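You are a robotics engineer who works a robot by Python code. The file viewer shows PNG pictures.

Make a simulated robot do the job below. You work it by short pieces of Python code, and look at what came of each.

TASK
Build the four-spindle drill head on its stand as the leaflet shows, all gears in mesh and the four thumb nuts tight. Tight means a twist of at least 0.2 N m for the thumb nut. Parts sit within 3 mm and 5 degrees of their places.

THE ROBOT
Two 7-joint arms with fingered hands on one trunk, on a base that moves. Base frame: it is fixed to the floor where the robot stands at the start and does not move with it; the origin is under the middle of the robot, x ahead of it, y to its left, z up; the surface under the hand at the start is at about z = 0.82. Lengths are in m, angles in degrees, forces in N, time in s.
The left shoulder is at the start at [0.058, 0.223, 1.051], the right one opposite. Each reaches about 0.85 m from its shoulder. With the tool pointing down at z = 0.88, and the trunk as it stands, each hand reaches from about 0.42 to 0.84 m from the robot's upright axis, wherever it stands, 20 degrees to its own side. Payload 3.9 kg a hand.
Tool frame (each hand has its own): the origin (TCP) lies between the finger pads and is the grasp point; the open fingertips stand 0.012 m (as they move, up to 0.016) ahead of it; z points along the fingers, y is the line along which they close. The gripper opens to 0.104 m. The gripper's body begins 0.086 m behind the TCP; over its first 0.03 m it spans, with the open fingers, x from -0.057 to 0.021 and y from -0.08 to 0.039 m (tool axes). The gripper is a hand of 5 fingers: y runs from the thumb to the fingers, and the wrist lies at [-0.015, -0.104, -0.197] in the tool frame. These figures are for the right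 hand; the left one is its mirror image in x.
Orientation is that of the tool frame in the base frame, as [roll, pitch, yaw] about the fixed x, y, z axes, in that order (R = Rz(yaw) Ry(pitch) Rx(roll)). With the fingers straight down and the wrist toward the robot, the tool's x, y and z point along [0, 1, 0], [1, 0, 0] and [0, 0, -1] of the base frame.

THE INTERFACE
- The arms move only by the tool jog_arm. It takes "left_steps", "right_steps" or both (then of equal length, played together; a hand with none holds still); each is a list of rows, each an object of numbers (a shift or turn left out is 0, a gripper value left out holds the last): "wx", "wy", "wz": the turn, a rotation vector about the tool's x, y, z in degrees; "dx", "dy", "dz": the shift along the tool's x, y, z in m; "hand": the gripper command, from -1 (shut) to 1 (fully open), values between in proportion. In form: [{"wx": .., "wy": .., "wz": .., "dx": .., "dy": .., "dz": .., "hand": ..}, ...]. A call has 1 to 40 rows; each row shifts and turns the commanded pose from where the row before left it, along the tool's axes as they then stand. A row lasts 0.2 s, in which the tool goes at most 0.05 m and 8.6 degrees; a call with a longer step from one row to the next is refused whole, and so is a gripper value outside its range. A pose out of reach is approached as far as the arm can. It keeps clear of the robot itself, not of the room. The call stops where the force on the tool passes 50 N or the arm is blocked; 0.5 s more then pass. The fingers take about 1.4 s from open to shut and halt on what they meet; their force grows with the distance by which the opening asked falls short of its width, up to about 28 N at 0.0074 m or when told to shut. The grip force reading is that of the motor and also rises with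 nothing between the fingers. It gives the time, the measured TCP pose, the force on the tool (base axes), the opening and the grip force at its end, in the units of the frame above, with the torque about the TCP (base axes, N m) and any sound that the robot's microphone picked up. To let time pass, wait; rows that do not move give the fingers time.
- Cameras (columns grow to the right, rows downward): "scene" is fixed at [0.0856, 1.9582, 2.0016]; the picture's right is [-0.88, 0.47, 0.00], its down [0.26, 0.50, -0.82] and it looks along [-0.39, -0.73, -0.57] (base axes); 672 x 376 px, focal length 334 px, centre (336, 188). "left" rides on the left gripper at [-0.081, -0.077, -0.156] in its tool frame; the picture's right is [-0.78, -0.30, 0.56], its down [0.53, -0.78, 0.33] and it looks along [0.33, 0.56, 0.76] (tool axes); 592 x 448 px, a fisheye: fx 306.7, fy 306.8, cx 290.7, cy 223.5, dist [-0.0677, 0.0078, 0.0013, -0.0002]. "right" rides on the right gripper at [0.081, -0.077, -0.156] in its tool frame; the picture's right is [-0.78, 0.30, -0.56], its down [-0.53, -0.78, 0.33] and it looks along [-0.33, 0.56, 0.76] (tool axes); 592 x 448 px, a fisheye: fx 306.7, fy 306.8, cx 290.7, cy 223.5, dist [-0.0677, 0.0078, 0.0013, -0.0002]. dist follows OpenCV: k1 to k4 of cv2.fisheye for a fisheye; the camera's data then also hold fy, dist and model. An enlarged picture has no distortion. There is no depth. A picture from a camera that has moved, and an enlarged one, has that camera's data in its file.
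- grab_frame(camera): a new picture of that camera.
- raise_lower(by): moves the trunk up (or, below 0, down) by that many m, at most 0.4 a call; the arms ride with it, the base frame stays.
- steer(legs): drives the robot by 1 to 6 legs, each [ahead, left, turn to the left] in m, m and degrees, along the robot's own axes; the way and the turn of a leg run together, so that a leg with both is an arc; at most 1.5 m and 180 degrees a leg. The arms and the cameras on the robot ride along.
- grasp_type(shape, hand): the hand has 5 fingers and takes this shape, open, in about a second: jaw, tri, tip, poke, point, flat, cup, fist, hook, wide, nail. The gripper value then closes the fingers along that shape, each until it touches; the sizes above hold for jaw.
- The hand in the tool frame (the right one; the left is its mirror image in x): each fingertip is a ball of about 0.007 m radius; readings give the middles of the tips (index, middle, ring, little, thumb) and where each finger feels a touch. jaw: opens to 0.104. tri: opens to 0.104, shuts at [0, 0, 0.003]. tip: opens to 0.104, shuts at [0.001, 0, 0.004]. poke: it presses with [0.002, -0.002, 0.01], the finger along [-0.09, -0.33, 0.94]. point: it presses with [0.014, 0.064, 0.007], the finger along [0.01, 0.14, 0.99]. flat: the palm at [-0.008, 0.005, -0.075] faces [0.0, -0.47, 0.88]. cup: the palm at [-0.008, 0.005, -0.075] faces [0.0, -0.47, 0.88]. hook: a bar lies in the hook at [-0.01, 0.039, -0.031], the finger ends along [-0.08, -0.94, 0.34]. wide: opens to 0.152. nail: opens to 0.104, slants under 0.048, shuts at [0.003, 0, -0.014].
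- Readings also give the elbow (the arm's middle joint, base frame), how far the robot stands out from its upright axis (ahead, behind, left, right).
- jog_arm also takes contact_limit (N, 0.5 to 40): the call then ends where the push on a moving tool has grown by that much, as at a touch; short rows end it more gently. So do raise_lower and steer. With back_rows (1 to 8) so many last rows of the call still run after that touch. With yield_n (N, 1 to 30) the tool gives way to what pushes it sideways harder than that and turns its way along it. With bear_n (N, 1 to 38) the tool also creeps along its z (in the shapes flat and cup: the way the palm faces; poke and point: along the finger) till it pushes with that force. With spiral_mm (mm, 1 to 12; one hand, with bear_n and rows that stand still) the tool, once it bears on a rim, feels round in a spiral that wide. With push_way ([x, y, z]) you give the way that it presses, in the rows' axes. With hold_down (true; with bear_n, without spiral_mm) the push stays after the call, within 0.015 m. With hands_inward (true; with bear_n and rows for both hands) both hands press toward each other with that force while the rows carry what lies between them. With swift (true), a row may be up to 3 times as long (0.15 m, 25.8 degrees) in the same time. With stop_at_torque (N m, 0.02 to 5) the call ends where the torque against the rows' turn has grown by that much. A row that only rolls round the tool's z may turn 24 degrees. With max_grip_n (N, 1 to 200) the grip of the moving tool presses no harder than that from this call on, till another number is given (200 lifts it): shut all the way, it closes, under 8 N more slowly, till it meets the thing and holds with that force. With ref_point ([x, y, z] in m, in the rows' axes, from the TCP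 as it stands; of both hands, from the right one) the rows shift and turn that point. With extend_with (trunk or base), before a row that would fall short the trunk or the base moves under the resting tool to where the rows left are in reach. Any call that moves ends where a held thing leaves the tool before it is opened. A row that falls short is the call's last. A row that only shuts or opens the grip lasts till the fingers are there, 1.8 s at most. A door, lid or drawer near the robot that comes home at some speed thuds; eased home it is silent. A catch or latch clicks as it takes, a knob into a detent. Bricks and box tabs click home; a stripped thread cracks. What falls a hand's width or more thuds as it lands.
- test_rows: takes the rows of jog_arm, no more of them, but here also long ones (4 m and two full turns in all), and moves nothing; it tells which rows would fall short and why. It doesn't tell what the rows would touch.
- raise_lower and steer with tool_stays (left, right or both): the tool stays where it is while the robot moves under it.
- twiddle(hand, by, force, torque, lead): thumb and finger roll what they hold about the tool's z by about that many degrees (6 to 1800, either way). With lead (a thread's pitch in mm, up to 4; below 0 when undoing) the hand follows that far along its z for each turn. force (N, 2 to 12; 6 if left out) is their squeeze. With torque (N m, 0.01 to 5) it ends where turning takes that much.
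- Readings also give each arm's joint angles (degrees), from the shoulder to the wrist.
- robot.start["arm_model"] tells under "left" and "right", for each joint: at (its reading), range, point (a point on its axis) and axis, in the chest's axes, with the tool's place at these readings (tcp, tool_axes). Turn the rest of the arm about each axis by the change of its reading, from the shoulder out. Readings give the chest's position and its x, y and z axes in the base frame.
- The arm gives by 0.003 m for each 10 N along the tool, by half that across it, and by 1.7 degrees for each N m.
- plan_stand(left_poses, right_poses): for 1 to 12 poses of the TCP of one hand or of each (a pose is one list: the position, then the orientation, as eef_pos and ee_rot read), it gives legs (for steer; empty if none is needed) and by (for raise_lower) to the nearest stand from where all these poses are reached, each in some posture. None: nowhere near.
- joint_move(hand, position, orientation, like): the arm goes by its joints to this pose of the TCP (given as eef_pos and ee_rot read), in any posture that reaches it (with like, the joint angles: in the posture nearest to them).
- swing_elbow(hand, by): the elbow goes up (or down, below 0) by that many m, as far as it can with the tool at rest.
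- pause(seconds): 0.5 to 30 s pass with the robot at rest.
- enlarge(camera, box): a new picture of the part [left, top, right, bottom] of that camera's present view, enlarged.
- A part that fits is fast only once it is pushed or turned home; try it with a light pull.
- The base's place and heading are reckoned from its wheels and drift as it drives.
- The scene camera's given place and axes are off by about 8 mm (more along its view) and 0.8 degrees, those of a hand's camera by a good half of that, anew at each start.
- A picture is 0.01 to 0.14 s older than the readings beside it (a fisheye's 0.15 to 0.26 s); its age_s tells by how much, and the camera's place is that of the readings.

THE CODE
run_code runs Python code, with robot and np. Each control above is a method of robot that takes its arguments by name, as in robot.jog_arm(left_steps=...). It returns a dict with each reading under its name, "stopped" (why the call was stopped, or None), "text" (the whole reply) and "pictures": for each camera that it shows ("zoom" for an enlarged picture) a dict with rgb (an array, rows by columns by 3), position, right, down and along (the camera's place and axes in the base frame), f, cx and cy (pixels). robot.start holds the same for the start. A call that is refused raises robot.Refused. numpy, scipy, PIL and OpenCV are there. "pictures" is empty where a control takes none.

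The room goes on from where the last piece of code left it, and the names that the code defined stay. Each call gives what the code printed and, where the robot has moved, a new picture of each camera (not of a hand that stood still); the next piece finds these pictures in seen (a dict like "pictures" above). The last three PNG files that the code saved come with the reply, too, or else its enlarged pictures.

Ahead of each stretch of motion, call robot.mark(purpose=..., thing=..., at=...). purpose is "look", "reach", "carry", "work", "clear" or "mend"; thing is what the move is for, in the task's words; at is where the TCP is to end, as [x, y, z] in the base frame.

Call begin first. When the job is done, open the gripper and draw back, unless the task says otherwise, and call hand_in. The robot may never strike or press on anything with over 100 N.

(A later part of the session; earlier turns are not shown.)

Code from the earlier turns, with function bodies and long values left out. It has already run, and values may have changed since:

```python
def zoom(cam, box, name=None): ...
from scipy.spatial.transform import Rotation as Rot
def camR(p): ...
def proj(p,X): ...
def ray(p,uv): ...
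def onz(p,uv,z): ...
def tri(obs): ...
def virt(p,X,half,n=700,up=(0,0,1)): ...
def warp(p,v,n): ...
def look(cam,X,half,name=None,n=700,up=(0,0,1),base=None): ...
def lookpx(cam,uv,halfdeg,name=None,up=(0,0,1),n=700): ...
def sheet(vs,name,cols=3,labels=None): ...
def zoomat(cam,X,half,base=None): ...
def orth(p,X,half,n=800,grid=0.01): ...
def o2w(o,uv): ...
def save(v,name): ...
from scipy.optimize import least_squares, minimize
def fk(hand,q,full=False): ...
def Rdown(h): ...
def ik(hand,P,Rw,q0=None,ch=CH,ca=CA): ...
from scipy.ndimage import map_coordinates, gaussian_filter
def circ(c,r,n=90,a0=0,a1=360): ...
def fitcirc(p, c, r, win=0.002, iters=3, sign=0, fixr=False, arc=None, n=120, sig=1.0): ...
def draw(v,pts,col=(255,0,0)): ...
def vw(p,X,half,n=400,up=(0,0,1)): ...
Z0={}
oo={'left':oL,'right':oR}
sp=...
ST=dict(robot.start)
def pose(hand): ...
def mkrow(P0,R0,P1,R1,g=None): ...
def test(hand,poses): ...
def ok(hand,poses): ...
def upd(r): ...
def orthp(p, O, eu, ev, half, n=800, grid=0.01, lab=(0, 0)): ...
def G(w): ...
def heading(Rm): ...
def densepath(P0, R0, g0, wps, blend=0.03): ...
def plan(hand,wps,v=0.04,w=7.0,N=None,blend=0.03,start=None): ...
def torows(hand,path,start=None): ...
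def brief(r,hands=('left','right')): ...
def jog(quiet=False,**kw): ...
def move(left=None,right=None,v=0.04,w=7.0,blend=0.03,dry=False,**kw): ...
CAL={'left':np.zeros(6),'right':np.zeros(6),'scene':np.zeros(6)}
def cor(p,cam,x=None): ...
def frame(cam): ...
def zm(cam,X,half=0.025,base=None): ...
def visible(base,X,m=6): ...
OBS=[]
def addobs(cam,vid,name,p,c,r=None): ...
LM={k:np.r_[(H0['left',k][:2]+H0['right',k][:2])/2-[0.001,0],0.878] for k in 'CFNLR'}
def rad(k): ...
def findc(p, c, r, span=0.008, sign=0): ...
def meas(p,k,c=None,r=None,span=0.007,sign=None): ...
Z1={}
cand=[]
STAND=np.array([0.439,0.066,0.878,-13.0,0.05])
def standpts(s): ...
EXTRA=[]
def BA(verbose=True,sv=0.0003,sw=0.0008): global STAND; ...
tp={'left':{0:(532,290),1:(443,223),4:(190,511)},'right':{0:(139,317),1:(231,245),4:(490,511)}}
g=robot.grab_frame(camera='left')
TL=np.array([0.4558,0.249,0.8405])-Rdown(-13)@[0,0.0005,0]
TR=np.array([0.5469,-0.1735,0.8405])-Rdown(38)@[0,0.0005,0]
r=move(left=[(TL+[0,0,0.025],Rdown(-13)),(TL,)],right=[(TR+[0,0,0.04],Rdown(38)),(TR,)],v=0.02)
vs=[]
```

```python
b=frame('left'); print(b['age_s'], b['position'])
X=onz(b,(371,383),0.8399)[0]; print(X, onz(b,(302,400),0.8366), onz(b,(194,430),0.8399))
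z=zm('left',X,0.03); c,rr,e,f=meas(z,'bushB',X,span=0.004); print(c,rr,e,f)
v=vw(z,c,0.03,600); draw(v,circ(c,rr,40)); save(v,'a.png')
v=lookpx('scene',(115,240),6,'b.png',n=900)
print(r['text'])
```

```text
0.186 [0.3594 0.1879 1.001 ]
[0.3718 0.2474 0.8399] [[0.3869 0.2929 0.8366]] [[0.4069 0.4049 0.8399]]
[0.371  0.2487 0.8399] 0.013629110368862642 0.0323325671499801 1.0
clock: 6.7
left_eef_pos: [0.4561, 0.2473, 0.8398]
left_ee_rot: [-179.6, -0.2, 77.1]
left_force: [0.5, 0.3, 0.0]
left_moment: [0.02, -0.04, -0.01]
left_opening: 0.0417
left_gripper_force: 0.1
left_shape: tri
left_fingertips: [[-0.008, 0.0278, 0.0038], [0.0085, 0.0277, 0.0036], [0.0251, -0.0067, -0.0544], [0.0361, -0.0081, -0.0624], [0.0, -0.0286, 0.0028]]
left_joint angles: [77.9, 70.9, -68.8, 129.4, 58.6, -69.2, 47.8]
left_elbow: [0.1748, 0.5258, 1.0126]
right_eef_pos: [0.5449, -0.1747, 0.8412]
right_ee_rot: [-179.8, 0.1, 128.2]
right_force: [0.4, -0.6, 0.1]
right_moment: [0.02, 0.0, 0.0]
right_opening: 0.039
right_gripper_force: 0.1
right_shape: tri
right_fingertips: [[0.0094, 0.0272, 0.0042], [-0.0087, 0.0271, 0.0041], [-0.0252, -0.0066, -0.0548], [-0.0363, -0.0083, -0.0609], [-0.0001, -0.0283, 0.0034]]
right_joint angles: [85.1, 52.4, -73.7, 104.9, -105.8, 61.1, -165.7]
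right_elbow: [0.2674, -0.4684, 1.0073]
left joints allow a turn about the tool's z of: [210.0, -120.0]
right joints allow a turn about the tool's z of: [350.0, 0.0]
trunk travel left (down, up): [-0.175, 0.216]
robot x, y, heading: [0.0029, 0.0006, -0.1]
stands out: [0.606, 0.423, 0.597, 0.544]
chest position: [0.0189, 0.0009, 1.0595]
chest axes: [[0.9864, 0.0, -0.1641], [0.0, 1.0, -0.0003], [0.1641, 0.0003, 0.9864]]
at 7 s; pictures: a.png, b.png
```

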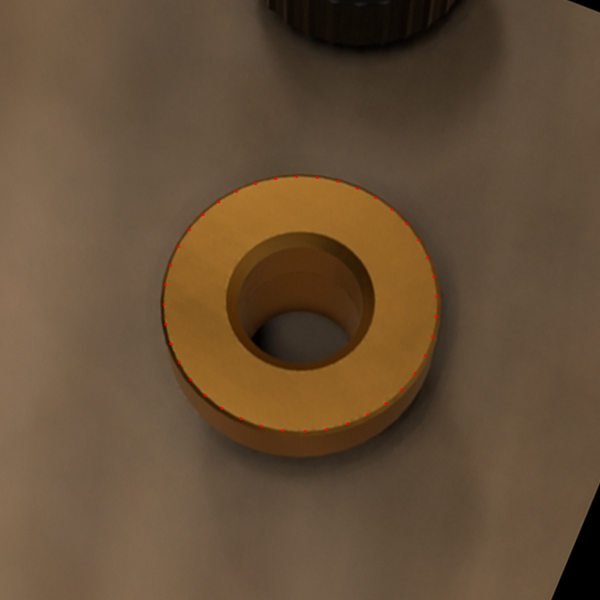

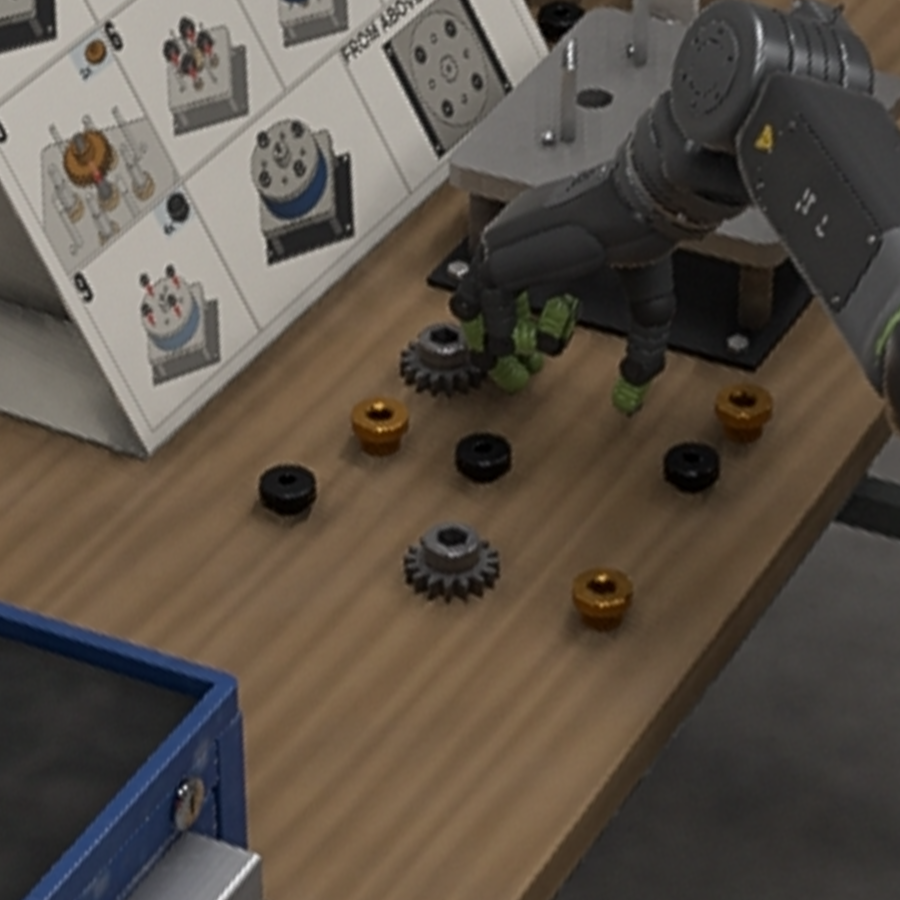

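```python
for o in OBS:
    if o['name']=='bushB': o['name']='bushB_old'
LM['bushB_old']=LM['bushB'].copy(); LM['bushB']=c.copy()
VID=[2]
def survey(items,name='a.png',minf=0.7,span=0.004,add=True,cols=7):
    vid=VID[0]; VID[0]+=1; tiles=[]; lb=[]; out={}
    for cam,ks in items.items():
        b=frame(cam)
        for k in ks:
            if not visible(b,LM[k],12): continue
            p=zm(cam,LM[k],0.024,b); c,r,e,f=meas(p,k,span=span)
            good=f>=minf and abs(r-rad(k))<0.0005
            v=vw(p,c,0.02,200); draw(v,circ(c,r,30)); tiles.append(v); lb.append('%s %s %.2f%s'%(cam[0],k,f,'' if good else ' X'))
            print(cam,k,c,'d mm',(c-LM[k])[:2]*1000,round(r*1000,2),round(f,2),good)
            if good:
                out[cam,k]=c
                if add: addobs(cam,vid,k,p,c,r)
    if tiles: sheet(tiles,name,cols,lb)
    return out
o=survey({'left':['C','F','N','L','R','bushB','bushC','nutC'],'right':['R','C','F','nutD','bushD']})
s=BA()
```

```text
left C [0.4396 0.0676 0.8845] d mm [0.3315 0.503 ] 10.28 0.65 False
left F [0.488  0.0567 0.8845] d mm [-0.059   0.6414] 10.16 1.0 True
left N [0.3908 0.0786 0.8845] d mm [0.2162 0.3222] 10.16 0.99 True
left L [0.4505 0.1164 0.8845] d mm [0.0631 0.5179] 10.15 1.0 True
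left R [0.4284 0.0187 0.8845] d mm [0.1863 0.3457] 10.18 1.0 True
left bushB [0.371  0.2487 0.8399] d mm [0.0329 0.0252] 13.62 1.0 True
left bushC [0.4059 0.4128 0.8399] d mm [0.1092 1.3583] 13.61 0.85 True
left nutC [0.3871 0.2967 0.8366] d mm [-0.0259  0.6653] 12.8 0.82 True
right R [0.4294 0.0166 0.8845] d mm [ 1.1909 -1.7954] 10.02 0.99 True
right nutD [ 0.5446 -0.1161  0.8366] d mm [ 1.053  -0.5094] 12.8 0.76 True
right bushD [ 0.5487 -0.1741  0.8399] d mm [ 1.7738 -0.5798] 13.77 0.77 True
left mm [-3.2902  1.0891 -4.4604] +- [0.4581 0.4101 0.9425] deg [-0.2253  0.2384  0.1757] +- [0.0826 0.0754 0.0838]
right mm [ 0.2076 -1.1586 -3.1269] +- [0.5094 0.4464 0.9566] deg [-0.3778 -0.2012 -0.0857] +- [0.0976 0.0943 0.0833]
stand [  0.4398   0.0672   0.8843 -12.8009   0.05  ] [  0.5398   0.3858   0.8006 107.0716   0.0194] hole r 0.010134657096611648 cost 48.134596867316645
res holes 0.058626302144254024 0.27308243660059844 others 0.12464865336418059 0.4845170215318288
view offs max 0.6786420517887618 0.08236604085648241
  bushA [0.54   0.3    0.8398] [13.57 13.94 13.82]
  bushB [0.3713 0.2481 0.8398] [13.59]
  bushB_old [0.4561 0.2491 0.8398] [13.55 13.57 13.81]
  bushC [0.406  0.4117 0.8398] [13.57 13.58]
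  bushD [ 0.5478 -0.1734  0.8398] [13.86 13.73 13.68 13.77]
  bushE [ 0.4114 -0.4552  0.8398] [13.65]
  nutA [0.5699 0.3585 0.8365] [12.74]
  nutB [0.4861 0.3113 0.8365] [12.89]
  nutC [0.3874 0.2961 0.8365] [12.98 12.86 12.78]
  nutD [ 0.5443 -0.1155  0.8365] [12.76 13.03 12.98 12.83]
at 7 s; pictures: a.png
```

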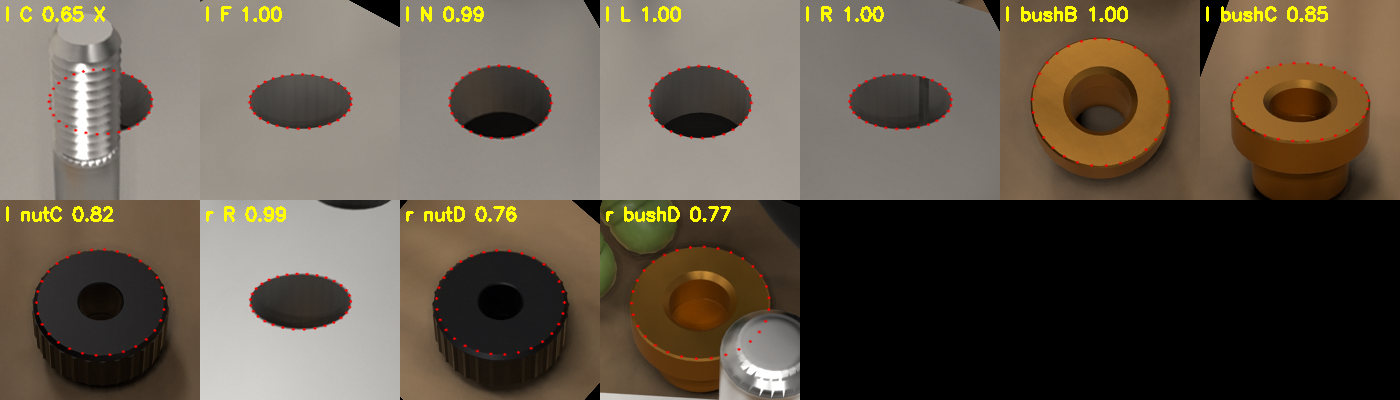

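```python
P,Rm=pose('right'); z=zm('right',P,0.03); c,rr,e,f=meas(z,'bushD',span=0.003)
TR=c+[0,0,0.0006]-Rm@[0,0.0005,0]
TL=LM['bushB']+[0,0,0.0007]-Rdown(-25)@[0,0.0005,0]
PL,_=pose('left')
robot.mark(purpose='reach',thing='bushings',at=TL.tolist())
r=move(left=[(PL+[0,0,0.028],),(TL+[0,0,0.028],Rdown(-25)),(TL,)],right=[(TR,Rdown(38))],v=0.025,blend=0.014)
print(TL,TR,r['left_joint angles'])
def inhand(h,k,c=None,span=0.004,r=None,name=None):
    P,Rm=pose(h); c=LM[k] if c is None else c
    z=zm(h,c,0.035); c,rr,e,f=meas(z,k,c,r=r,span=span); t=Rm.T@(c-P); print(h,k,c,'r %.2f f %.2f'%(rr*1000,f),'tool mm',t*1000)
    v=vw(z,c,0.033,600); draw(v,circ(c,rr,40)); return c,t,v
a=inhand('left','bushB'); b=inhand('right','bushD'); sheet([a[2],b[2]],'a.png',2)
```

```text
t 8.8 stopped: None
  left [0.3697 0.2496 0.8398] hd -25.0 tilt -0.1 -0.1 F [-0.3, 0.5, 0.0] M [-0.02, -0.01, -0.01] open 0.0417 grip 0.0
  right [ 0.5488 -0.1732  0.8395] hd 37.7 tilt -0.1 0.2 F [0.2, 0.0, 0.5] M [-0.02, -0.01, -0.01] open 0.039 grip 0.2
   > left joints allow a turn about the tool's z of: [220.0, 0.0]
   > right joints allow a turn about the tool's z of: [350.0, 0.0]
[0.3708 0.2483 0.8405] [ 0.5483 -0.1741  0.8404] [73.5, 86.0, -67.4, 143.0, 64.7, -58.5, 37.9]
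left bushB [0.3711 0.2466 0.8398] r 13.53 f 0.80 tool mm [-2.1477  2.596  -0.0218]
right bushD [ 0.5487 -0.173   0.8398] r 13.80 f 0.80 tool mm [ 0.1893  0.0427 -0.3298]
at 9 s; pictures: scene, right, left, a.png
```

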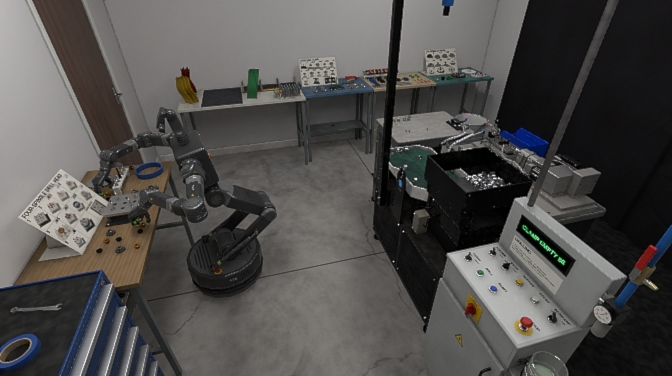

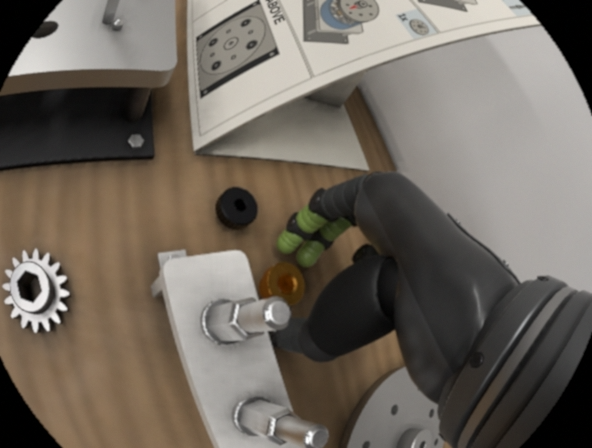

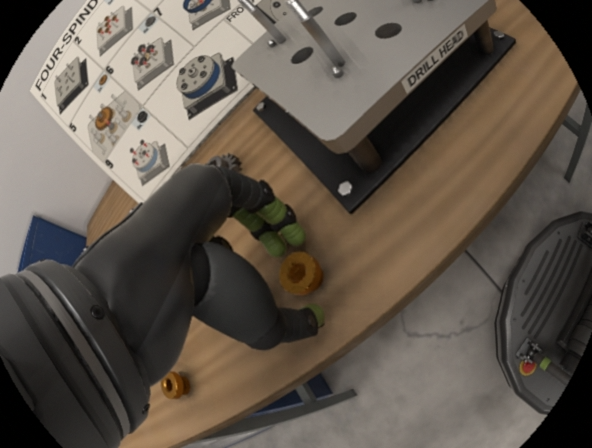

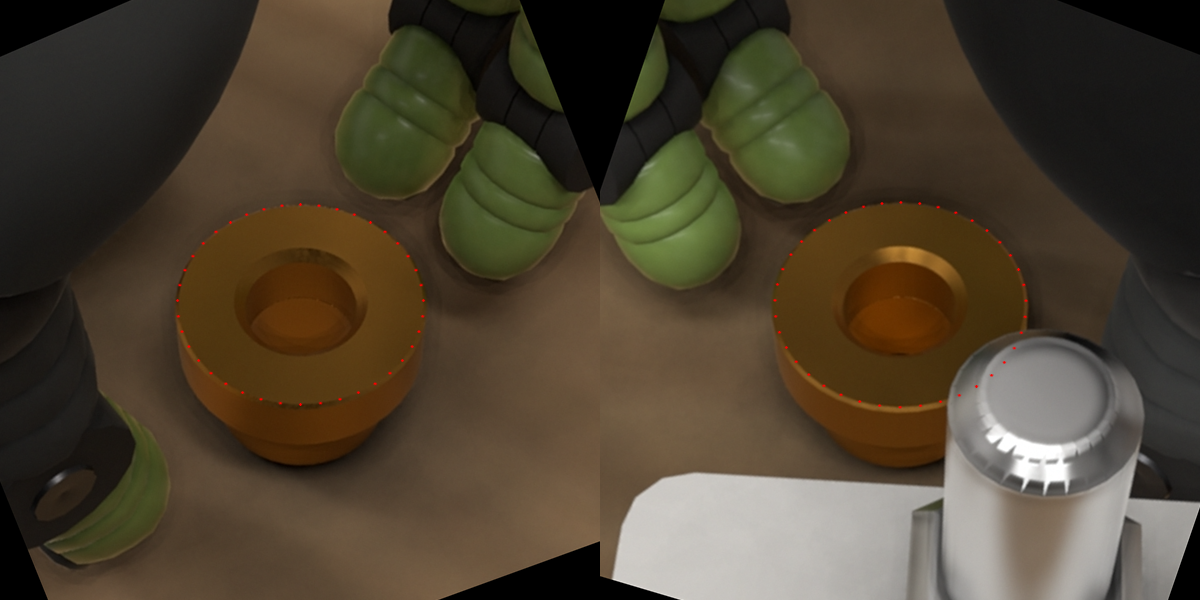

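```python
robot.mark(purpose='reach',thing='bushings',at=[0.371,0.247,0.840])
r=jog(left_steps=[dict(dx=-0.0021,dy=0.0021),dict(hand=-1.0)],right_steps=[dict(dx=0.0),dict(hand=-1.0)],max_grip_n=15)
print(r['left_fingertips'],r['right_fingertips'])
a=inhand('left','bushB'); b=inhand('right','bushD'); sheet([a[2],b[2]],'a.png',2)
```

```text
t 10.7 stopped: None
  left [0.3704 0.2468 0.8403] hd -25.0 tilt -0.1 -0.1 F [-0.1, 0.7, 0.4] M [-0.01, 0.01, 0.0] open 0.0224 grip 14.9
  right [ 0.5489 -0.1732  0.8394] hd 37.7 tilt -0.1 0.3 F [0.5, -0.2, -0.1] M [0.01, 0.04, 0.02] open 0.0192 grip 10.7
   > left_touch: [[-0.0073, 0.0131, 0.0028], [0.0077, 0.0151, 0.0027], -, -, [0.0012, -0.0113, 0.0023]]
   > right_touch: [[0.0078, 0.0122, 0.0039], [-0.0056, 0.0119, 0.0028], -, -, [0.0014, -0.0138, 0.0032]]
   > left joints allow a turn about the tool's z of: [220.0, 0.0]
   > right joints allow a turn about the tool's z of: [350.0, 0.0]
[[-0.0084, 0.0179, 0.0035], [0.0091, 0.0175, 0.0023], [0.0248, -0.0063, -0.0604], [0.0357, -0.0077, -0.0653], [0.0, -0.0166, 0.0038]] [[0.0094, 0.0172, 0.0046], [-0.0094, 0.0153, 0.004], [-0.0245, -0.0075, -0.061], [-0.0357, -0.0081, -0.0672], [-0.0011, -0.0187, 0.0032]]
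left bushB [0.3731 0.2459 0.8398] r 13.71 f 0.74 tool mm [0.3554 2.8246 0.4742]
right bushD [ 0.5492 -0.1724  0.8398] r 13.93 f 0.75 tool mm [ 0.4418  0.7157 -0.4269]
at 11 s; pictures: scene, right, left, a.png
```

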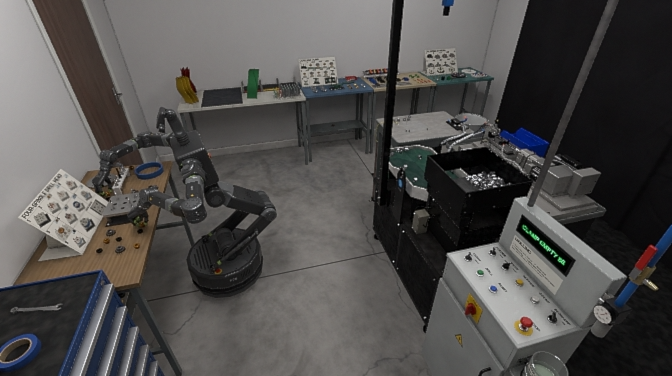

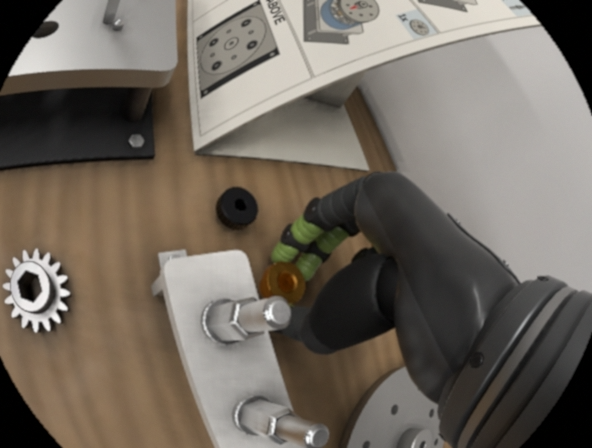

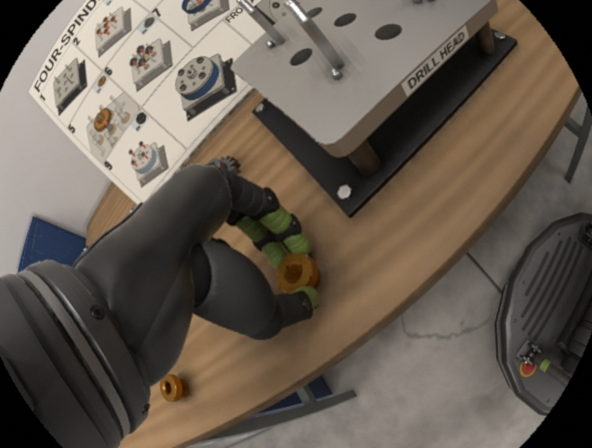

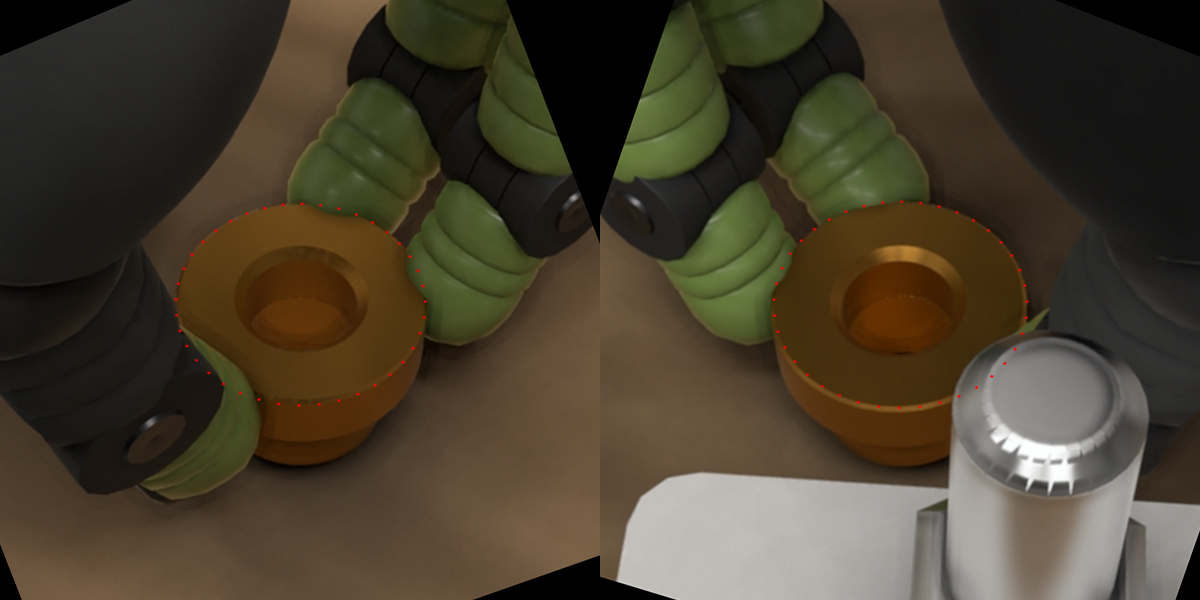

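```python
ZP=STAND[2]
def sdir(a): a=np.radians(STAND[3]+a); return np.array([np.cos(a),np.sin(a),0])
def studs(): return {k:STAND[:3]+0.062*sdir(a) for k,a in dict(FL=45,NL=135,NR=-135,FR=-45).items()}
def handcaps(hand,w,shape='tri'):
    t=w*500+7; I=lambda a,b:np.interp(t,[8,20,28,59],a)
    dip=np.interp(t,[8,20,28,59],[25,36,43,66]); pip=np.interp(t,[8,20,28,59],[44,50,53,65])
    caps=[]
    for x in ([-8.7,8.7] if shape=='tri' else [0]):
        xm=x if shape=='tri' else -8.7
        caps+=[((x,t,3.5),(x*.7+xm*.3,dip,-7),7.7),((x*.7+xm*.3,dip,-7),(x*.4+xm*.6,pip,-35),8.7),((x*.4+xm*.6,pip,-35),(xm,38,-72),9)]
    ip=np.interp(t,[8,20,28,59],[20,30,36,56]); mcp=np.interp(t,[8,20,28,59],[32,38,41,50])
    caps+=[((0,-t,3),(0,-ip,-13),8.5),((0,-ip,-13),(0,-mcp,-45),10.5),((0,-mcp,-45),(0,-34,-80),16)]
    caps+=[((27,28,-25),(26,2,-36),8.5),((26,2,-36),(25,-7,-57),8),((27,28,-25),(28,30,-70),9),((43,19,-36),(40,-5,-42),8),((40,-5,-42),(36,-8,-62),7.5),((43,19,-36),(46,25,-72),8.5)]
    if shape!='tri': caps+=[((9,31,-22),(9,3,-33),8.5),((9,3,-33),(9,-7,-55),8),((9,31,-22),(9,32,-70),9)]
    caps+=[((-8,25,-85),(45,20,-85),13),((-8,-10,-100),(42,-10,-100),15)]
    m=np.array([1 if hand=='left' else -1,1,1]); pts=[];rs=[]
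    for a,b,r in caps:
        for s in np.linspace(0,1,8): pts.append((np.array(a)*(1-s)+np.array(b)*s)*m/1000); rs.append(r/1000)
    return np.array(pts),np.array(rs)
def clear(hand,P,Rm,w,cyl,shape='tri'):
    pts,rs=handcaps(hand,w,shape); W=np.array(P)+pts@Rm.T; best=(9,None)
    for nm,(x,y,r,zt) in cyl.items():
        dr=np.hypot(W[:,0]-x,W[:,1]-y)-r; dz=W[:,2]-zt
        d=np.where(dz>0,np.hypot(np.maximum(dr,0),dz),np.where(dr>0,dr,np.maximum(dr,dz)))-rs
        if d.min()<best[0]: best=(d.min(),nm)
    return best
def obst(): return {k:(p[0],p[1],0.004,ZP+0.063) for k,p in studs().items()}
def scan(hand,P,w,cyl,hs,shape='tri'):
    print(hand,' '.join('%d:%.0f'%(h,clear(hand,P,Rdown(h),w,cyl,shape)[0]*1000) for h in hs))
for k in 'CFNLR':
    print(k)
    scan('left',LM[k]+[0,0,0.009],0.034,obst(),range(-90,51,5)); scan('right',LM[k]+[0,0,0.009],0.034,obst(),range(-70,61,5))
for k,p in studs().items():
    X,res=tri([(cor(oo[c]['src'],c),proj(oo[c]['src'],o2w(oo[c],sp[c][k]))) for c in sp]); print(k,p,X)
```

```text
C
left -90:11 -85:7 -80:3 -75:-1 -70:-3 -65:-3 -60:-1 -55:-1 -50:-3 -45:-3 -40:-0 -35:0 -30:-0 -25:1 -20:4 -15:7 -10:9 -5:9 0:11 5:7 10:3 15:-1 20:-3 25:-3 30:-1 35:-1 40:-3 45:-3 50:-0
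right -70:-3 -65:-3 -60:-1 -55:-1 -50:-3 -45:-3 -40:-0 -35:3 -30:7 -25:11 -20:9 -15:9 -10:7 -5:4 0:1 5:-0 10:1 15:-1 20:-3 25:-3 30:-1 35:-1 40:-3 45:-3 50:-0 55:3 60:7
F
left -90:-14 -85:-11 -80:-8 -75:-5 -70:-1 -65:2 -60:5 -55:9 -50:12 -45:10 -40:7 -35:4 -30:1 -25:-2 -20:-5 -15:-7 -10:-8 -5:-8 0:-9 5:-10 10:-11 15:-11 20:-10 25:-7 30:-4 35:-7 40:-9 45:-8 50:-6
right -70:-8 -65:-8 -60:-6 -55:-4 -50:-7 -45:-10 -40:-11 -35:-10 -30:-9 -25:-8 -20:-8 -15:-8 -10:-7 -5:-4 0:-2 5:1 10:4 15:7 20:11 25:11 30:8 35:5 40:2 45:-2 50:-5 55:-9 60:-12
N
left -90:-8 -85:-11 -80:-10 -75:-6 -70:-3 -65:1 -60:4 -55:6 -50:3 -45:0 -40:-3 -35:-5 -30:-8 -25:-8 -20:-8 -15:-9 -10:-10 -5:-12 0:-11 5:-9 10:-6 15:-4 20:-7 25:-9 30:-8 35:-5 40:-2 45:-3 50:-7
right -70:-3 -65:-2 -60:-5 -55:-8 -50:-9 -45:-7 -40:-4 -35:-7 -30:-10 -25:-11 -20:-11 -15:-10 -10:-9 -5:-8 0:-8 5:-8 10:-5 15:-2 20:1 25:4 30:7 35:4 40:0 45:-3 50:-7 55:-11 60:-11
L
left -90:-11 -85:-9 -80:-6 -75:-4 -70:-7 -65:-9 -60:-8 -55:-5 -50:-2 -45:-3 -40:-7 -35:-11 -30:-11 -25:-7 -20:-8 -15:-11 -10:-14 -5:-15 0:-14 5:-11 10:-8 15:-5 20:-1 25:2 30:5 35:9 40:12 45:10 50:7
right -70:1 -65:4 -60:7 -55:4 -50:0 -45:-3 -40:-7 -35:-11 -30:-11 -25:-7 -20:-8 -15:-11 -10:-14 -5:-15 0:-14 5:-11 10:-8 15:-6 20:-8 25:-8 30:-6 35:-4 40:-7 45:-10 50:-11 55:-10 60:-9
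R
left -90:-9 -85:-10 -80:-11 -75:-11 -70:-10 -65:-7 -60:-4 -55:-7 -50:-9 -45:-8 -40:-6 -35:-9 -30:-12 -25:-14 -20:-15 -15:-14 -10:-11 -5:-8 0:-8 5:-11 10:-10 15:-6 20:-3 25:1 30:4 35:6 40:3 45:0 50:-3
right -70:11 -65:11 -60:8 -55:5 -50:2 -45:-2 -40:-5 -35:-9 -30:-12 -25:-14 -20:-15 -15:-14 -10:-11 -5:-8 0:-8 5:-11 10:-10 15:-6 20:-3 25:-2 30:-5 35:-8 40:-9 45:-7 50:-4 55:-7 60:-10
FL [0.4922 0.1003 0.8843] [0.4922 0.1009 0.9439]
NL [0.4067 0.1197 0.8843] [0.4068 0.1205 0.9437]
NR [0.3873 0.0342 0.8843] [0.3873 0.0349 0.9436]
FR [0.4728 0.0148 0.8843] [0.4729 0.0152 0.9441]
at 11 s; pictures: none, as the robot has not moved
```

```python
HELD={}
def sethold(h,k,c):
    P,Rm=pose(h); HELD[h]=dict(k=k,t=Rm.T@(np.array(c)-P),Rg=Rm.copy(),hd=heading(Rm))
def Rkeep(h,hd): # keeps the part upright as it stood
    return Rot.from_euler('z',hd-HELD[h]['hd'],degrees=True).as_matrix()@HELD[h]['Rg']
def tcpfor(h,X,hd): return np.array(X)-Rkeep(h,hd)@HELD[h]['t']
sethold('left','bushB',a[0]); sethold('right','bushD',b[0])
PL,_=pose('left'); PR,_=pose('right')
T=tcpfor('right',LM['F']+[0,0,0.020+0.010],23); Rr=Rkeep('right',23)
robot.mark(purpose='carry',thing='bushing',at=T.tolist())
r=move(right=[(PR+[0.003,0,0.10],),((0.535,-0.10,0.995),Rkeep('right',30)),((T[0],T[1],0.995),Rr),(T,)],
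       left=[(PL+[0,0,0.05],),((0.43,0.28,0.97),Rkeep('left',-5))],blend=0.035)
def heldfit(h,r,span=0.003,sign=0,dz=0):
    # top circle of the held part at its known height in the hand
    P,Rm=pose(h); c0=P+Rm@HELD[h]['t']+[0,0,dz]; z=zm(h,c0,0.04)
    c,rr,e,f=meas(z,'xx',c0,r=r,span=span,sign=sign); t=Rm.T@(c-P)
    print(h,'held',c,'r %.2f f %.2f'%(rr*1000,f),'tool mm',t*1000,'was',HELD[h]['t']*1000)
    v=vw(z,c-[0,0,0.012],0.04,600); draw(v,circ(c,rr,40)); return c,t,v
c,t,v=heldfit('right',0.0137)
o=survey({'right':list('CFNLR'),'left':list('CFNLR')},'b.png')
draw(v,circ(LM['F'],0.01015,40),(0,255,0)); save(v,'a.png')
```

```text
t 14.4 stopped: None
  left [0.4305 0.2807 0.9694] hd -5.3 tilt -0.0 -0.3 F [0.1, 0.6, -0.3] M [0.04, -0.03, -0.02] open 0.0201 grip 10.0
  right [0.4887 0.0548 0.913 ] hd 23.3 tilt -0.3 0.1 F [-0.1, -0.1, -0.2] M [-0.01, 0.04, 0.02] open 0.0182 grip 10.1
   > left_touch: [[-0.0057, 0.013, 0.0047], [0.0057, 0.0142, 0.0038], -, -, [0.0005, -0.0121, 0.0027]]
   > right_touch: [[0.0083, 0.0129, 0.0053], [-0.0053, 0.0115, 0.0032], -, -, [0.001, -0.0135, 0.0032]]
   > left joints allow a turn about the tool's z of: [210.0, -140.0]
   > right joints allow a turn about the tool's z of: [130.0, -40.0]
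right held [0.4884 0.0586 0.9134] r 14.14 f 0.77 tool mm [ 3.6656  1.2051 -0.4187] was [ 0.4418  0.7157 -0.4269]
right C [0.4407 0.0674 0.8843] d mm [0.9302 0.1531] 10.27 1.0 True
right F [0.4899 0.0562 0.8843] d mm [1.3642 0.091 ] 10.28 0.7 True
right N [0.3916 0.0786 0.8843] d mm [0.5699 0.273 ] 10.22 1.0 True
right L [0.4518 0.1165 0.8843] d mm [0.985  0.5101] 10.26 1.0 True
right R [0.4296 0.0183 0.8843] d mm [ 0.872  -0.1825] 10.25 1.0 True
left C [0.4406 0.0656 0.8843] d mm [ 0.8278 -1.6732] 10.17 1.0 True
left F [0.4895 0.0543 0.8843] d mm [ 0.909  -1.8347] 10.19 0.8 True
left N [0.3919 0.0768 0.8843] d mm [ 0.9158 -1.5419] 10.16 1.0 True
left L [0.4517 0.1143 0.8843] d mm [ 0.854  -1.7289] 10.17 1.0 True
left R [0.4295 0.0168 0.8843] d mm [ 0.8048 -1.6528] 10.17 1.0 True
at 14 s; pictures: scene, right, left, b.png, a.png
```

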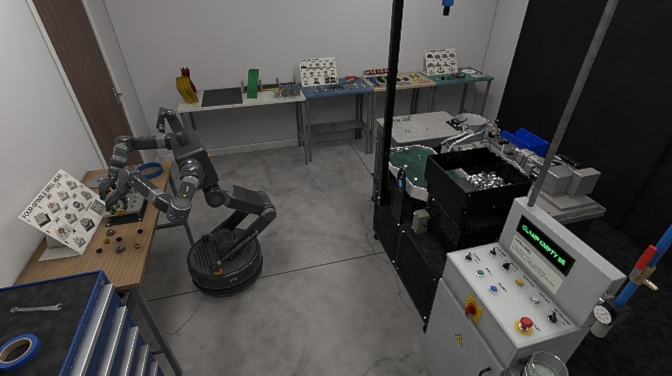

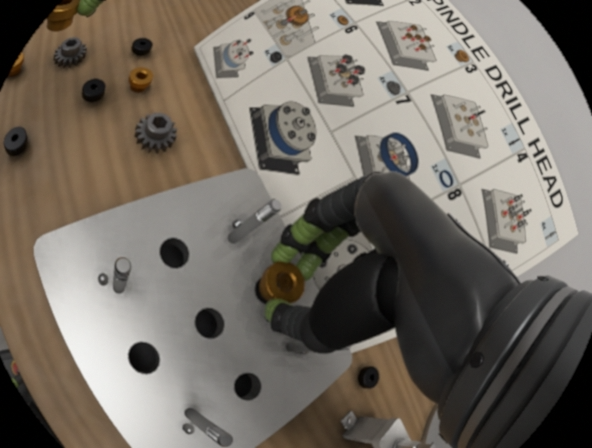

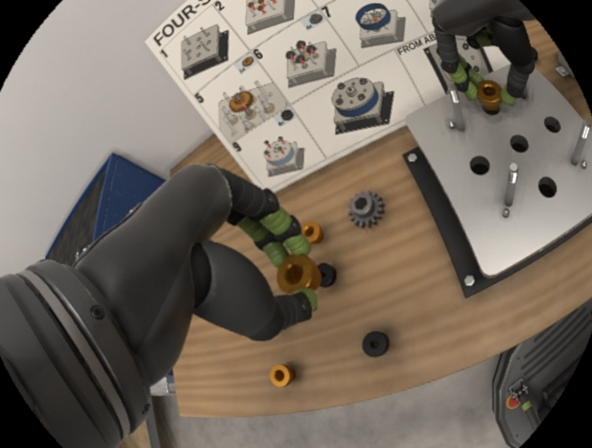

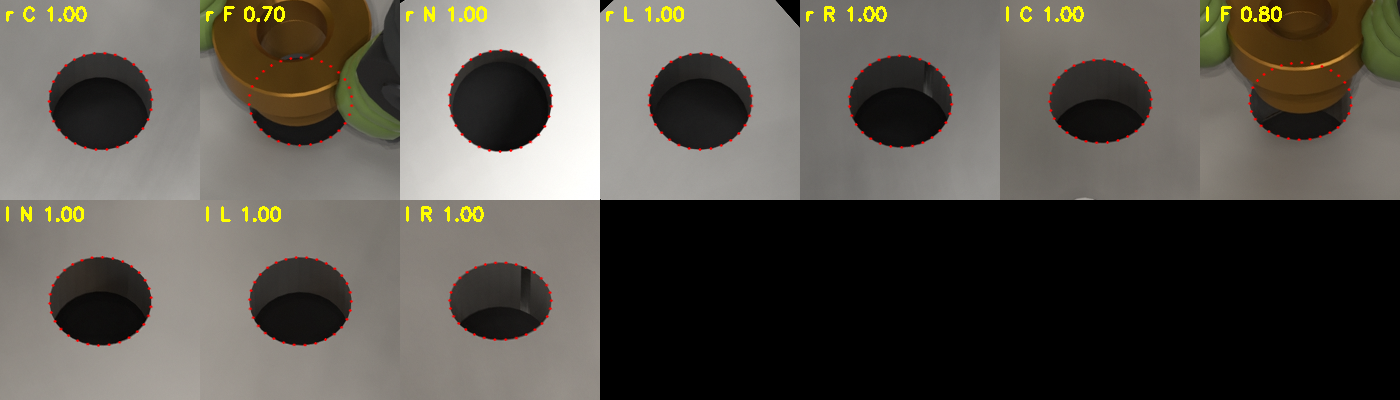

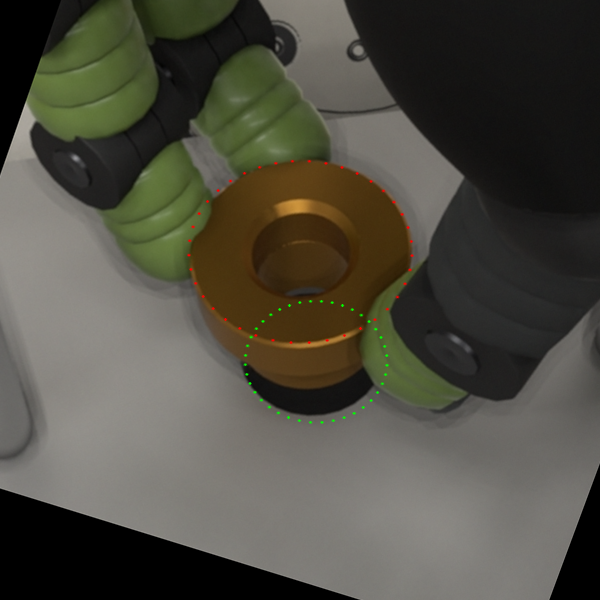

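```python
def axR(tx,ty): return Rot.from_rotvec([tx,ty,0]).as_matrix()
def inside(prof,Q):
    # prof: list of (z0,z1,rin0,rin1,rout0,rout1)
    r=np.hypot(Q[...,0],Q[...,1]); z=Q[...,2]; m=np.zeros(r.shape,bool)
    for z0,z1,i0,i1,o0,o1 in prof:
        s=(z-z0)/(z1-z0); m|=(s>0)&(s<1)&(r>i0+(i1-i0)*s+0.00012)&(r<o0+(o1-o0)*s-0.00012)
    return m
def modelpts(M,c,Rm,cam,n=72):
    o=Rm.T@(np.array(cam)-c); P=[];T=[]
    t=np.radians(np.arange(0,360,360/n)); cs=np.stack([np.cos(t),np.sin(t),0*t],1); tg=np.stack([-np.sin(t),np.cos(t),0*t],1)
    for e in M['circles']:
        r,z=e[:2]; Q=cs*r+[0,0,z]; m=np.ones(n,bool)
        if len(e)>2: m=(cs@o>0) if e[2]=='near' else (cs@o<0)
        P.append(Q[m]); T.append(tg[m])
    az=np.arctan2(o[1],o[0]); D=np.hypot(o[0],o[1])
    for r,z0,z1 in M.get('sides',[]):
        if D<r*1.2: continue
        for sg in (1,-1):
            a=az+sg*np.arccos(r/D); zs=np.arange(z0,z1,0.0008)
            P.append(np.stack([np.full(len(zs),r*np.cos(a)),np.full(len(zs),r*np.sin(a)),zs],1)); T.append(np.tile([0,0,1.],(len(zs),1)))
    P=np.vstack(P);T=np.vstack(T); d=o-P; d/=np.linalg.norm(d,axis=1)[:,None]
    vis=~inside(M['prof'],P[:,None]+d[:,None]*np.arange(0.0004,0.09,0.0004)[None,:,None]).any(1)
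    return P[vis],T[vis]
def fitpose(views,M,c,tilt=(0,0),wins=(0.002,0.0012,0.0007,0.0005),zs=0.01,ts=0.3,green=True):
    x=np.r_[c,tilt]; x0=x.copy(); imgs=[gaussian_filter(p['rgb'].astype(float),(1.2,1.2,0)) for p in views]
    for w in wins:
        data=[]
        for p,img in zip(views,imgs):
            Rm=axR(*x[3:]); Pm,Tm=modelpts(M,x[:3],Rm,p['position']); W=x[:3]+Pm@Rm.T
            uv=proj(p,W); tv=proj(p,W+1e-4*Tm@Rm.T)-uv; tv/=np.linalg.norm(tv,axis=1)[:,None]+1e-12; nv=np.stack([-tv[:,1],tv[:,0]],1)
            sc=np.linalg.norm(proj(p,x[:3]+1e-3*np.cross(ray(p,proj(p,x[:3]))[0],[0,0,1])/np.linalg.norm(np.cross(ray(p,proj(p,x[:3]))[0],[0,0,1])))-proj(p,x[:3]))/1e-3
            ds=np.linspace(-w,w,31)*sc; S=uv[:,None]+nv[:,None]*ds[None,:,None]
            I=np.stack([map_coordinates(img[:,:,k],[S[...,1],S[...,0]],order=1,mode='nearest') for k in range(3)],-1)
            g=np.linalg.norm(np.gradient(I,axis=1),axis=2)/(ds[1]-ds[0])*sc*1e-4; gw=g*np.exp(-0.5*(ds/(w*sc))**2)
            j=gw[:,1:-1].argmax(1)+1; i=np.arange(len(j)); den=g[i,j-1]-2*g[i,j]+g[i,j+1]
            off=np.clip(0.5*(g[i,j-1]-g[i,j+1])/np.where(np.abs(den)<1e-9,-1e-9,den),-1,1)
            E=uv+nv*(ds[j]+off*(ds[1]-ds[0]))[:,None]; wt=np.clip(g[i,j]/3,0,1)
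            if green: wt*=~((I[:,:,1]>I[:,:,0]*1.04)&(I[:,:,1]>I[:,:,2]*1.3)).any(1)
            Hh,Ww=img.shape[:2]; wt*=(uv[:,0]>3)&(uv[:,0]<Ww-3)&(uv[:,1]>3)&(uv[:,1]<Hh-3)
            data.append((p,Pm,nv,E,wt,sc))
        def f(x,pr=True):
            Rm=axR(*x[3:]); r=[((proj(p,x[:3]+Pm@Rm.T)-E)*nv).sum(1)/sc*1000*wt for p,Pm,nv,E,wt,sc in data]
            if pr: r.append(np.r_[(x[2]-x0[2])/zs,(x[3:]-x0[3:])/ts]*0.1)
            return np.concatenate(r)
        rho=lambda z:np.stack([np.r_[np.log1p(z[:-3]),z[-3:]],np.r_[1/(1+z[:-3]),np.ones(3)],np.r_[-1/(1+z[:-3])**2,np.zeros(3)]])
        s=least_squares(f,x,loss=rho,f_scale=max(w*200,0.1),x_scale=[1e-3]*3+[0.05]*2); x=s.x
    e=f(x,False); wt=np.concatenate([d[4] for d in data]); q=np.mean(np.abs(e[wt>0.5])<0.2)
    return x,q
def showpose(views,M,x,half=0.03,n=500,off=(0,0,-0.01)):
    out=[]
    for p in views:
        v=vw(p,x[:3]+off,half,n); Rm=axR(*x[3:5]); Pm,_=modelpts(M,x[:3],Rm,p['position'],36); draw(v,x[:3]+Pm@Rm.T); out.append(v)
    return out
MB=dict(circles=[(0.0138,-0.0002),(0.014,-0.008,'near'),(0.0072,0),(0.0061,-0.0011),(0.0094,-0.020,'near')],sides=[(0.014,-0.0075,-0.001),(0.01,-0.016,-0.008)],
        prof=[(-0.008,0,0.0061,0.0061,0.014,0.0138),(-0.020,-0.008,0.0061,0.0061,0.0094,0.0102)])
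# check the model on bushings standing on the bench
vs=[]
for key in [(Z1,'left','bushC'),(Z0,'right','bushA'),(Z1,'right','bushD')]:
    p=cor(key[0][key[1:]],key[1]); x,q=fitpose([p],MB,LM[key[2]],zs=1e-5); print(key[1:],x[:3],np.degrees(x[3:]),q); vs+=showpose([p],MB,x,0.022)
s=BA(False)
P,Rm=pose('right'); c0=P+Rm@HELD['right']['t']; zr=zm('right',c0-[0,0,0.01],0.032); zl=zm('left',c0-[0,0,0.01],0.032)
x,q=fitpose([zr],MB,c0+[0,0.002,0]); print('r',x[:3],np.degrees(x[3:]),q); vs+=showpose([zr],MB,x)
x2,q=fitpose([zl],MB,x[:3],x[3:]); print('l',x2[:3],np.degrees(x2[3:]),q); vs+=showpose([zl],MB,x2)
sheet(vs,'a.png'); print(STAND)
```

```text
('left', 'bushC') [0.4054 0.4114 0.8398] [-1.0076  0.3179] 0.7933579335793358
('right', 'bushA') [0.5396 0.3    0.8398] [0.4452 0.6569] 0.9074074074074074
('right', 'bushD') [ 0.5483 -0.174   0.8398] [-0.4615 -2.6112] 0.6653061224489796
r [0.4878 0.0587 0.9141] [-3.185 -0.38 ] 0.8492462311557789
l [0.4885 0.0563 0.9125] [-3.1535 -1.218 ] 0.8947368421052632
[  0.4403   0.0671   0.884  -12.8343   0.05  ]
at 14 s; pictures: a.png
```

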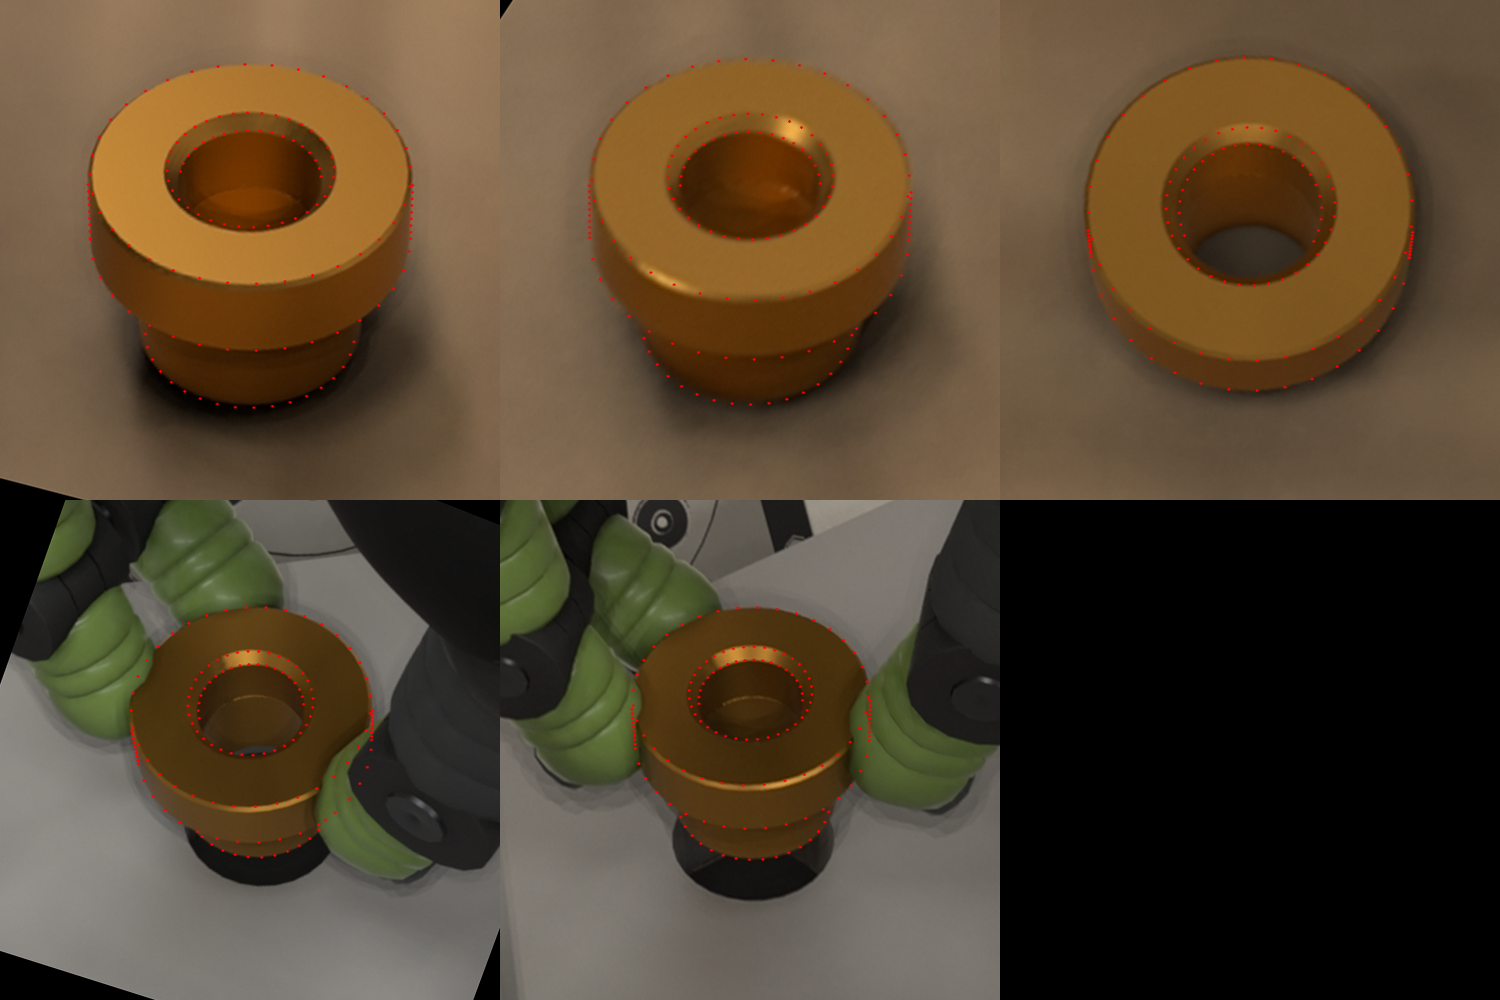

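```python
for k,p in studs().items(): LM['s'+k]=np.array([p[0],p[1],0.9437])
_rad=rad
def rad(k): return 0.0029 if k in ('sFL','sFR','sNL','sNR') else _rad(k)
tiles=[];lb=[];sc_=[]
for cam in ['left','right']:
    b=frame(cam)
    for k in ['FL','NL','NR','FR']:
        for vid,p in [(0,cor(Z0[cam,k],cam)),(VID[0]-1,zm(cam,LM['s'+k],0.012,b))]:
            c=findc(p,LM['s'+k],0.0029,0.002); c,r_,e,f=fitcirc(p,c,0.0029,win=0.0005); sc_.append((cam,vid,'s'+k,p,c,r_))
            v=vw(p,c,0.008,200); draw(v,circ(c,r_,20)); tiles.append(v); lb.append('%d %s%d %s %.2f'%(len(tiles)-1,cam[0],vid,k,r_*1000)); print(cam,vid,k,(c-LM['s'+k])*1000,r_,f)
sheet(tiles,'a.png',8,lb)
```

```text
left 0 FL [0.3832 1.2186 0.    ] 0.002948405605048971 1.0
left 3 FL [-0.348   1.4003  0.    ] 0.002640388910452398 0.6
left 0 NL [0.4376 1.0812 0.    ] 0.0032266384455975267 0.925
left 3 NL [ 0.5283 -1.0466  0.    ] 0.00296411069410751 1.0
left 0 NR [0.2312 0.7564 0.    ] 0.0031579919018578113 0.85
left 3 NR [-1.679   1.5538  0.    ] 0.00237771281913658 0.6
left 0 FR [0.4377 0.893  0.    ] 0.0029575675897939276 1.0
left 3 FR [2.0002 0.7654 0.    ] 0.0030201391709380365 0.5833333333333334
right 0 FL [-0.6061  0.5044  0.    ] 0.0030774735251307157 0.8333333333333334
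right 3 FL [1.3759 0.469  0.    ] 0.0030050254706925706 0.9416666666666667
right 0 NL [-0.8559  0.5504  0.    ] 0.003065301659568756 0.825
right 3 NL [0.3093 0.6546 0.    ] 0.00301447312670084 0.775
right 0 NR [-1.0185  0.2797  0.    ] 0.0029940235449861254 1.0
right 3 NR [ 0.0998 -0.3651  0.    ] 0.0030587008839697742 0.8583333333333333
right 0 FR [-0.6273  0.4015  0.    ] 0.0032302033653960733 0.8583333333333333
right 3 FR [ 2.2289 -0.0236  0.    ] 0.002999603756302812 0.5416666666666666
at 14 s; pictures: a.png
```

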